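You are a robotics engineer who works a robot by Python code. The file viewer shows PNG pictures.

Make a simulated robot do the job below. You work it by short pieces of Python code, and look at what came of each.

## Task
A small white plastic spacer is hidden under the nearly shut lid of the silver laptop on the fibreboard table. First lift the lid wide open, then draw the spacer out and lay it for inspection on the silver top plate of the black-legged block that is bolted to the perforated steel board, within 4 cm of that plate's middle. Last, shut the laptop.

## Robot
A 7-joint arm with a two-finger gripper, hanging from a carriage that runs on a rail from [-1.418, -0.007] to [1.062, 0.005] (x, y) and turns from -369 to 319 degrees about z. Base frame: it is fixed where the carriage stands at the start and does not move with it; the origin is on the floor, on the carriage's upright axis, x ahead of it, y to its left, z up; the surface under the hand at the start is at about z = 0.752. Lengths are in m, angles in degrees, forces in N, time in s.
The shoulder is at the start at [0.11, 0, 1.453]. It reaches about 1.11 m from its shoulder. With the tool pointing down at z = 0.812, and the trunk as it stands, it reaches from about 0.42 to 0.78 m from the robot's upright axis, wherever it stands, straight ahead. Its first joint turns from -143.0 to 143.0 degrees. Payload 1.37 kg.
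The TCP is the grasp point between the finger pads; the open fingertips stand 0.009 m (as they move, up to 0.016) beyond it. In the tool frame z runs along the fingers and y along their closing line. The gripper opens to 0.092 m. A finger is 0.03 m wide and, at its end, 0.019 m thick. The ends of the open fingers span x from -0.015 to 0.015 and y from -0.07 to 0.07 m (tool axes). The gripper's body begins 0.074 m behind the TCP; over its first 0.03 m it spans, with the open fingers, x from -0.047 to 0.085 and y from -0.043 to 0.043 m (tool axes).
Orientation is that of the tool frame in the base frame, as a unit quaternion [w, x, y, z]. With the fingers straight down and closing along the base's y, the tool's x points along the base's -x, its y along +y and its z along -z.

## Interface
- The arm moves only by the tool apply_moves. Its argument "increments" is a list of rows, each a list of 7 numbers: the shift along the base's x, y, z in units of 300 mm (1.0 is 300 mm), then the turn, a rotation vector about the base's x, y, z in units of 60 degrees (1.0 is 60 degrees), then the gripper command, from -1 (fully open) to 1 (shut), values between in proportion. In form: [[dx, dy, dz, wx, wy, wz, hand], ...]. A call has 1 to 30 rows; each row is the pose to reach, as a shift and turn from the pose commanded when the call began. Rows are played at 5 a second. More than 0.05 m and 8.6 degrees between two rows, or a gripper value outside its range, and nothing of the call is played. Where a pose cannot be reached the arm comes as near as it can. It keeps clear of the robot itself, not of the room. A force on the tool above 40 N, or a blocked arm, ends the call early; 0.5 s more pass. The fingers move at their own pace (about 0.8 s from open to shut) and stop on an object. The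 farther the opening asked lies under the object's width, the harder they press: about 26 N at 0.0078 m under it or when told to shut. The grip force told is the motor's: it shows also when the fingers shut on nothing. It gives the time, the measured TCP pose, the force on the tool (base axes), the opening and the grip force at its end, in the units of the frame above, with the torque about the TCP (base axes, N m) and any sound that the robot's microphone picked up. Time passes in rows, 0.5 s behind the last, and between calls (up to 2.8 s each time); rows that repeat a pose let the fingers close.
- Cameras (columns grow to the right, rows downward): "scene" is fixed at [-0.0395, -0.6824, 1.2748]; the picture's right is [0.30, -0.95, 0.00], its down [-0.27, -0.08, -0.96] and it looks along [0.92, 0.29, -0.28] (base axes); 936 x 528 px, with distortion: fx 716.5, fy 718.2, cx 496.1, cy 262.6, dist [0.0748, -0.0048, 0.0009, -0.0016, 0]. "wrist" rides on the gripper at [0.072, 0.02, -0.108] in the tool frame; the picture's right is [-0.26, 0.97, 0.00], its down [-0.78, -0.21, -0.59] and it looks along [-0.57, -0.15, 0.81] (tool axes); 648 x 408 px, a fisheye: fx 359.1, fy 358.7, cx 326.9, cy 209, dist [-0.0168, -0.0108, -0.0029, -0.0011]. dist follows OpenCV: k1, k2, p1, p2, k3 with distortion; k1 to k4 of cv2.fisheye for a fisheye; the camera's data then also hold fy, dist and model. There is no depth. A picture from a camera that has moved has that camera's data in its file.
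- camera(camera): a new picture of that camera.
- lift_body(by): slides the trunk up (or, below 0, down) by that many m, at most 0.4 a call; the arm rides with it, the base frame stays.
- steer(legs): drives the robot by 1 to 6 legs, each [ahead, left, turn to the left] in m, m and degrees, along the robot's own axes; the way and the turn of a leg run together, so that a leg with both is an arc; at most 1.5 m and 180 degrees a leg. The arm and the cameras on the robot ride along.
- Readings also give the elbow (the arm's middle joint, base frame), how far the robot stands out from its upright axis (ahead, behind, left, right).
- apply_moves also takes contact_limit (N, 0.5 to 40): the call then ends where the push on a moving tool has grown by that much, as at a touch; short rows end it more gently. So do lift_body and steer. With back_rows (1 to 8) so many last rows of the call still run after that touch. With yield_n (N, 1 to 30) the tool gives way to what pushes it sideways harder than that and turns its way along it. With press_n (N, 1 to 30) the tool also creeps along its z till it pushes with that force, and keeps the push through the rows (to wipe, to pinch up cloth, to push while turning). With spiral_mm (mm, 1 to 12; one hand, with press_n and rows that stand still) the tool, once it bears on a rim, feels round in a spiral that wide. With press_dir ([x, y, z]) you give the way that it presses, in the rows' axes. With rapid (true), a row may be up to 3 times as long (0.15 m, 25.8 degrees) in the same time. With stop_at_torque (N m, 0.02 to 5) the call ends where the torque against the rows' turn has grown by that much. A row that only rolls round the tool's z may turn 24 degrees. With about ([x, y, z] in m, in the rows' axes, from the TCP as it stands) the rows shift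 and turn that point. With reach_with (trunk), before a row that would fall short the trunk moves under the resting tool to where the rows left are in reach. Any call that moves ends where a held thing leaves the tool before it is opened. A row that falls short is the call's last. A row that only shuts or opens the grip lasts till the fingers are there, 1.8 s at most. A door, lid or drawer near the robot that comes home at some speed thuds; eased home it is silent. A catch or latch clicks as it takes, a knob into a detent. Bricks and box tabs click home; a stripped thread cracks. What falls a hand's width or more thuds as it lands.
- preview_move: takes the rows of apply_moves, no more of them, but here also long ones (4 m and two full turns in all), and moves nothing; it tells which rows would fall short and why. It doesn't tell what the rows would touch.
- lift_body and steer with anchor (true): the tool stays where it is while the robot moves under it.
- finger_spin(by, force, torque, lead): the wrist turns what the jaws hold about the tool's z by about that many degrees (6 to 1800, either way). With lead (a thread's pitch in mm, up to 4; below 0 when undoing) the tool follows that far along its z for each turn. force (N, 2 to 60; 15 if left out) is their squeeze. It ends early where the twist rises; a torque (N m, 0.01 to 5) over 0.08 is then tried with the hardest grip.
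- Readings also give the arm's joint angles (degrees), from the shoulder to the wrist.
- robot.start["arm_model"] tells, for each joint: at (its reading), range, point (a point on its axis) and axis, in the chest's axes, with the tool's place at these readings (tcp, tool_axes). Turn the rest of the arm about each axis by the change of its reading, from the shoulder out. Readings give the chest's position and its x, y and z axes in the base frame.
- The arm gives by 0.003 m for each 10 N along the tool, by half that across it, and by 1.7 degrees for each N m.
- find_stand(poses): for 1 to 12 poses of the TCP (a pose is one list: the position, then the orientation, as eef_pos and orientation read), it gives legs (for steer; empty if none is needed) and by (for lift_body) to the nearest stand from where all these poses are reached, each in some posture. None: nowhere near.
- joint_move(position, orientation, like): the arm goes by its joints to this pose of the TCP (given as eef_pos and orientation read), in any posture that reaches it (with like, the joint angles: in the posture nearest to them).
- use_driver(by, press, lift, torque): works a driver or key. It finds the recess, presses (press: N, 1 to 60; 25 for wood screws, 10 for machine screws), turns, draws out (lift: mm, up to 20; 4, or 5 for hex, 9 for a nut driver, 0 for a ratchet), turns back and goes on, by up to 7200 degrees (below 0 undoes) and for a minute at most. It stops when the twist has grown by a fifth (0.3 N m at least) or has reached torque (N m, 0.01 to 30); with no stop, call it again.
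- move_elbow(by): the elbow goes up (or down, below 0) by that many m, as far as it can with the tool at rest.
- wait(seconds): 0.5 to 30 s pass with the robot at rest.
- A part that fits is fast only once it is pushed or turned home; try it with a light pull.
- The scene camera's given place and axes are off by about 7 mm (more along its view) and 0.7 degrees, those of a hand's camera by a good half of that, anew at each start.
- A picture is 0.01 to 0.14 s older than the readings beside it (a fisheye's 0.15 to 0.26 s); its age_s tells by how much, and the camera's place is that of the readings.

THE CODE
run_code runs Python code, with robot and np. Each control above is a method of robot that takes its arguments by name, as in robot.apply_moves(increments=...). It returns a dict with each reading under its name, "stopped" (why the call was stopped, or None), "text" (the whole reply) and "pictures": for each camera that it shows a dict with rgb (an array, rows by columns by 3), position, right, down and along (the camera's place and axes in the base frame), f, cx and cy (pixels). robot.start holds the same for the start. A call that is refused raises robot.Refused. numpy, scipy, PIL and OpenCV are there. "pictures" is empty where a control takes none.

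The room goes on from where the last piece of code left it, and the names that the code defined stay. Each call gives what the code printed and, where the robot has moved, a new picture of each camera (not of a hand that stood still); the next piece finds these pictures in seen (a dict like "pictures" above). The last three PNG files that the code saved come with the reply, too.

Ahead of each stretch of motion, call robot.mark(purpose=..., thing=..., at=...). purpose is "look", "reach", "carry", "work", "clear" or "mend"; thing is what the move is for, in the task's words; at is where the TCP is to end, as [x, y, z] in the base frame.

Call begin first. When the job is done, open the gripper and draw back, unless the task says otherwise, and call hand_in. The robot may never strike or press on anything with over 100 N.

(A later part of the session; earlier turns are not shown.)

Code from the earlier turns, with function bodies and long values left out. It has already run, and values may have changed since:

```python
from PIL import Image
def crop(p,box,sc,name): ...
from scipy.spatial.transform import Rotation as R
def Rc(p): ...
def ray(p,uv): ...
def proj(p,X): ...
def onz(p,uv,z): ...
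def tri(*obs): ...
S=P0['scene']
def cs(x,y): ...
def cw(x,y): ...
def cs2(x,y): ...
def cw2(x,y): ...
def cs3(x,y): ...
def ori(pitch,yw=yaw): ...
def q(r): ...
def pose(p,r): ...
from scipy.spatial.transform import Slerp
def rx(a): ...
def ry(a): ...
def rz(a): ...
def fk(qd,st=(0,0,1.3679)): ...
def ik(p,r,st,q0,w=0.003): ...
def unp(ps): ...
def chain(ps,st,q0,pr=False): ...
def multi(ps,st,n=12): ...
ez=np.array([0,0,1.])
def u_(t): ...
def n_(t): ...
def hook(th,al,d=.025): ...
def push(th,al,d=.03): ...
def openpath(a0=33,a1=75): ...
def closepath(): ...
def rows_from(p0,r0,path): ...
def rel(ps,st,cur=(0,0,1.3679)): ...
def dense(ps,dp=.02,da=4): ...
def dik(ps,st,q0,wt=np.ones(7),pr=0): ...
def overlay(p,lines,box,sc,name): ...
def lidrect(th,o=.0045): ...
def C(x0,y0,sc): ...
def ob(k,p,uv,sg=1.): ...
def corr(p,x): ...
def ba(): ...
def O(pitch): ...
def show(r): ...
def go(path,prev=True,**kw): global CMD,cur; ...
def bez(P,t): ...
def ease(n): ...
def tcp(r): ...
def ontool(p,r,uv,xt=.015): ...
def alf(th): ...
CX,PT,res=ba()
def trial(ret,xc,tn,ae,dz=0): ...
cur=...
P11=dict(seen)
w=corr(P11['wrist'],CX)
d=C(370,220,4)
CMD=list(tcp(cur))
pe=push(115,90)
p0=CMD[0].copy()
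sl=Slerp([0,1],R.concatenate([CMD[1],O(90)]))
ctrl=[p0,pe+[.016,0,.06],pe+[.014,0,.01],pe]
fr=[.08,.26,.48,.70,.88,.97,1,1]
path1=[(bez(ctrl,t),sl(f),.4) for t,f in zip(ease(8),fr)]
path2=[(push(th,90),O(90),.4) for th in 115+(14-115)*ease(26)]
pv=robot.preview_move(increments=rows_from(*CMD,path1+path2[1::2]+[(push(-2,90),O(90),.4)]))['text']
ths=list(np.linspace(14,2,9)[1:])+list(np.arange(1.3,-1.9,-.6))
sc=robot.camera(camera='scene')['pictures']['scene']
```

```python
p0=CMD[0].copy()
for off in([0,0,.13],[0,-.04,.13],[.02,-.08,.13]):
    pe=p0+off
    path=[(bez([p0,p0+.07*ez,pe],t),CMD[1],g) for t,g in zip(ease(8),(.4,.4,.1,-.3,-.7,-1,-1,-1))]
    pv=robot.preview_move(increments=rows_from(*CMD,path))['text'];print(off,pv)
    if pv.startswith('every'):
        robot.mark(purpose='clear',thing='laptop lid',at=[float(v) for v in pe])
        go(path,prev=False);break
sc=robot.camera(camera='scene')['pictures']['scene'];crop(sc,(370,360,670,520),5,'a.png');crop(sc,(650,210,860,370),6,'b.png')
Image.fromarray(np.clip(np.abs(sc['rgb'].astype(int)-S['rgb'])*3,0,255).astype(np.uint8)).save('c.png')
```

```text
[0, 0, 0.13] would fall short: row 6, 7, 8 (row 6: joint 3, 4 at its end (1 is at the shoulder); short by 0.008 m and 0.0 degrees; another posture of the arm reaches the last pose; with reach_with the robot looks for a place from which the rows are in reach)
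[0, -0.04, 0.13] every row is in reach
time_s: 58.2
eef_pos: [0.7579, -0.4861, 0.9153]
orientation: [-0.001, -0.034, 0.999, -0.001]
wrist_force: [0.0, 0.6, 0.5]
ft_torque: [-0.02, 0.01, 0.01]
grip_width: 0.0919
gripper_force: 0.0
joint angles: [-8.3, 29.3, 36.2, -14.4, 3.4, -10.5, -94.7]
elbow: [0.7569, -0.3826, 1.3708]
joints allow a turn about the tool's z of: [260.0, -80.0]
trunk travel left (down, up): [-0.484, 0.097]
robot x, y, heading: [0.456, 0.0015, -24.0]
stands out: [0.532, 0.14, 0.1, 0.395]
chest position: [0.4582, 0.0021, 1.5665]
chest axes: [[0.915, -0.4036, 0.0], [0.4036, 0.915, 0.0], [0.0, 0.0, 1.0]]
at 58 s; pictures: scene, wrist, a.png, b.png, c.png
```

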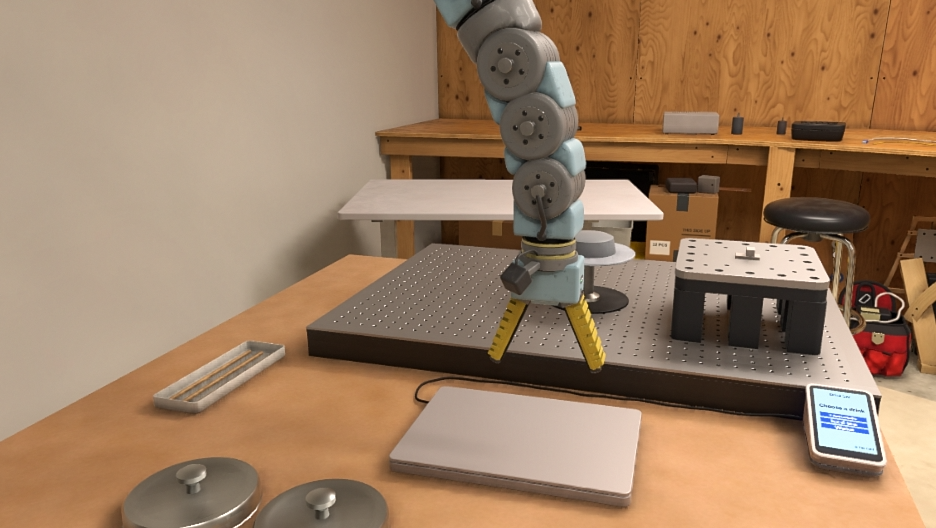

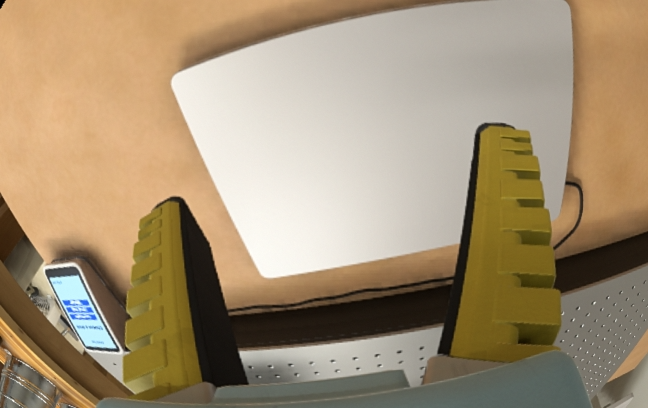

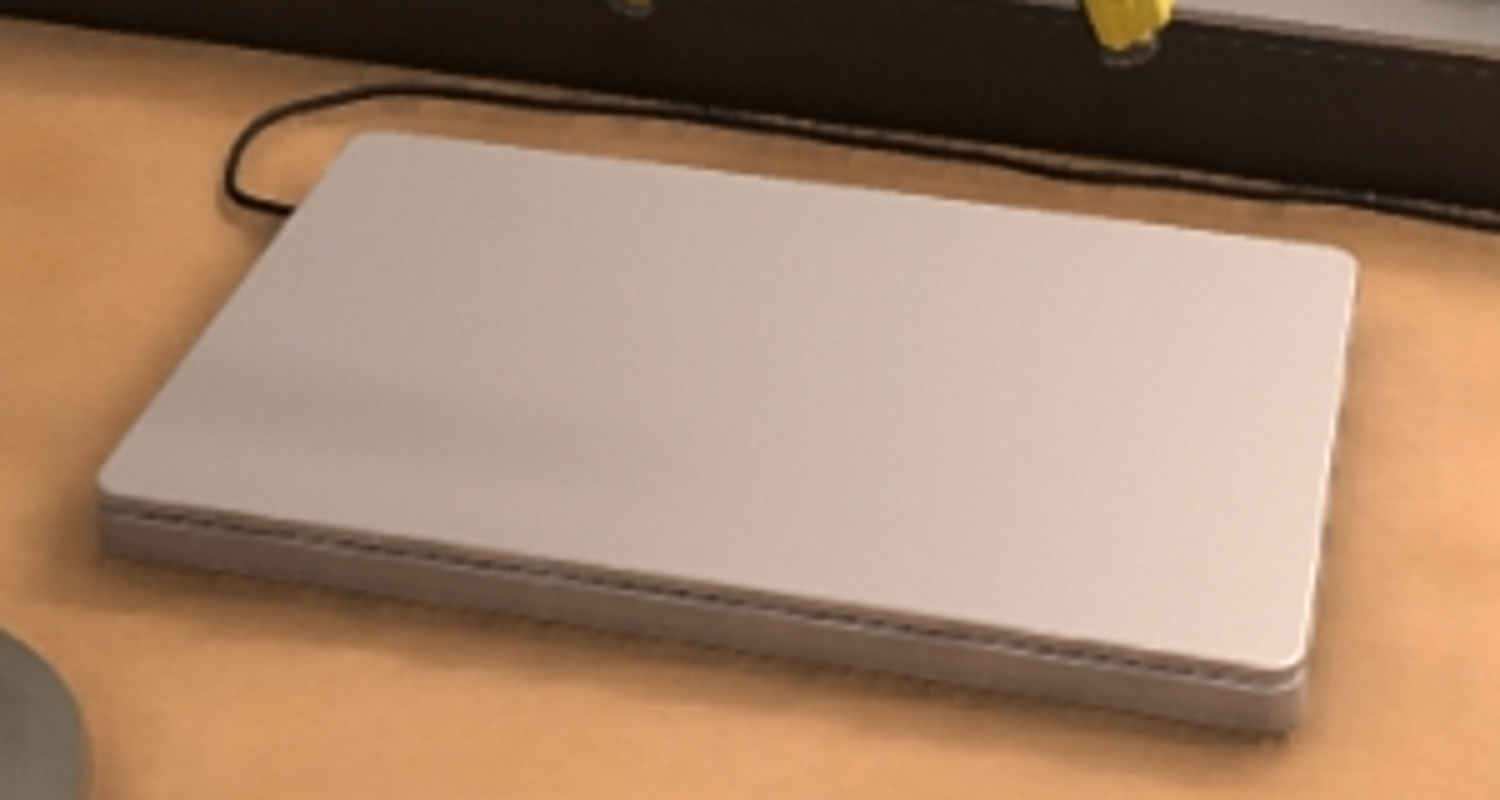

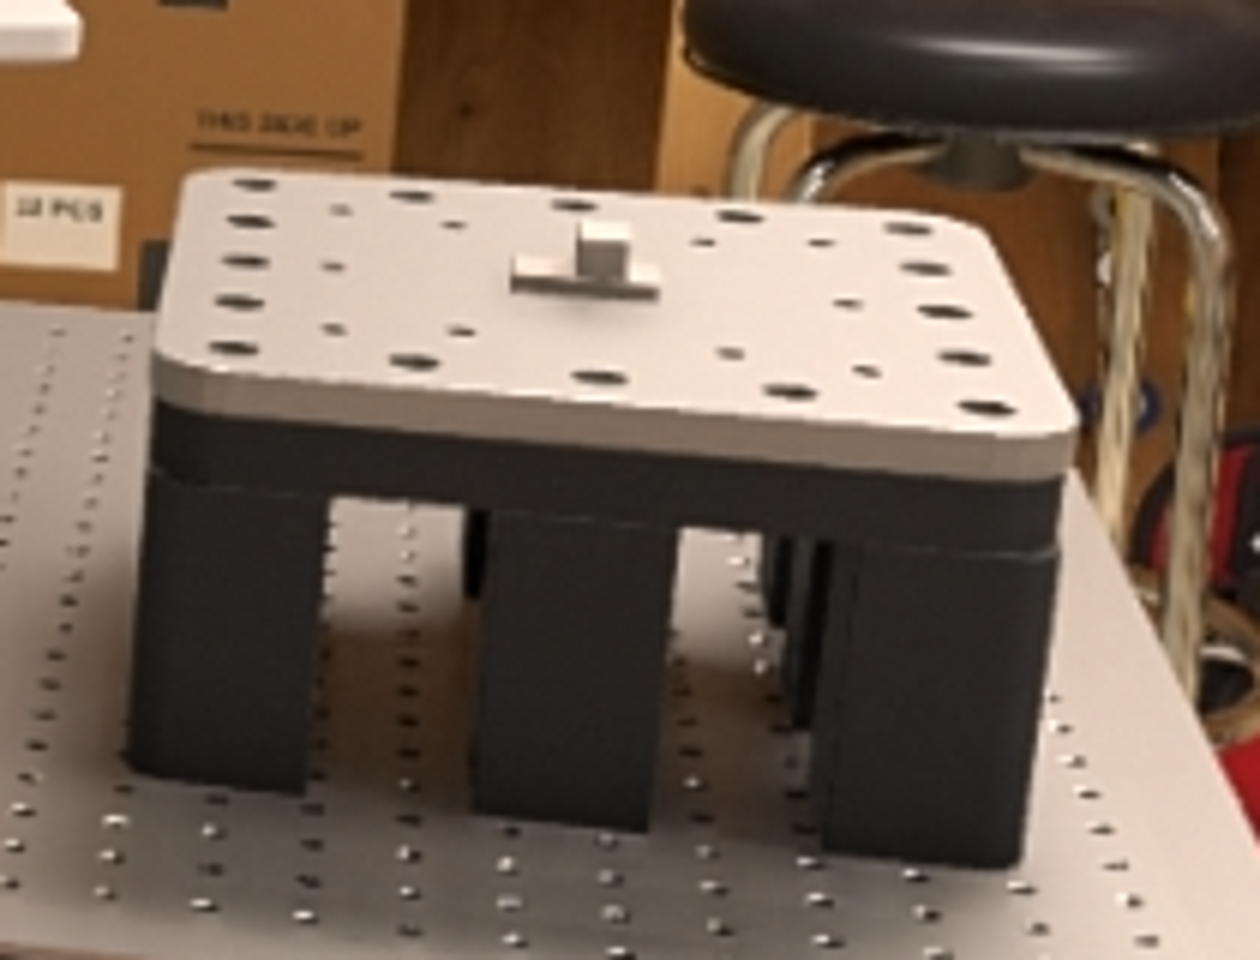

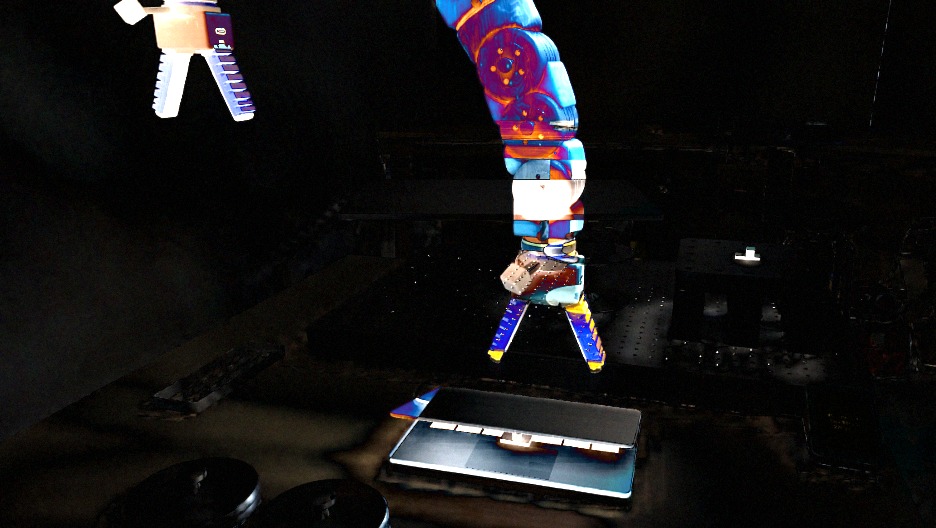

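Request:
hand_in()

```text
Handed in.
```

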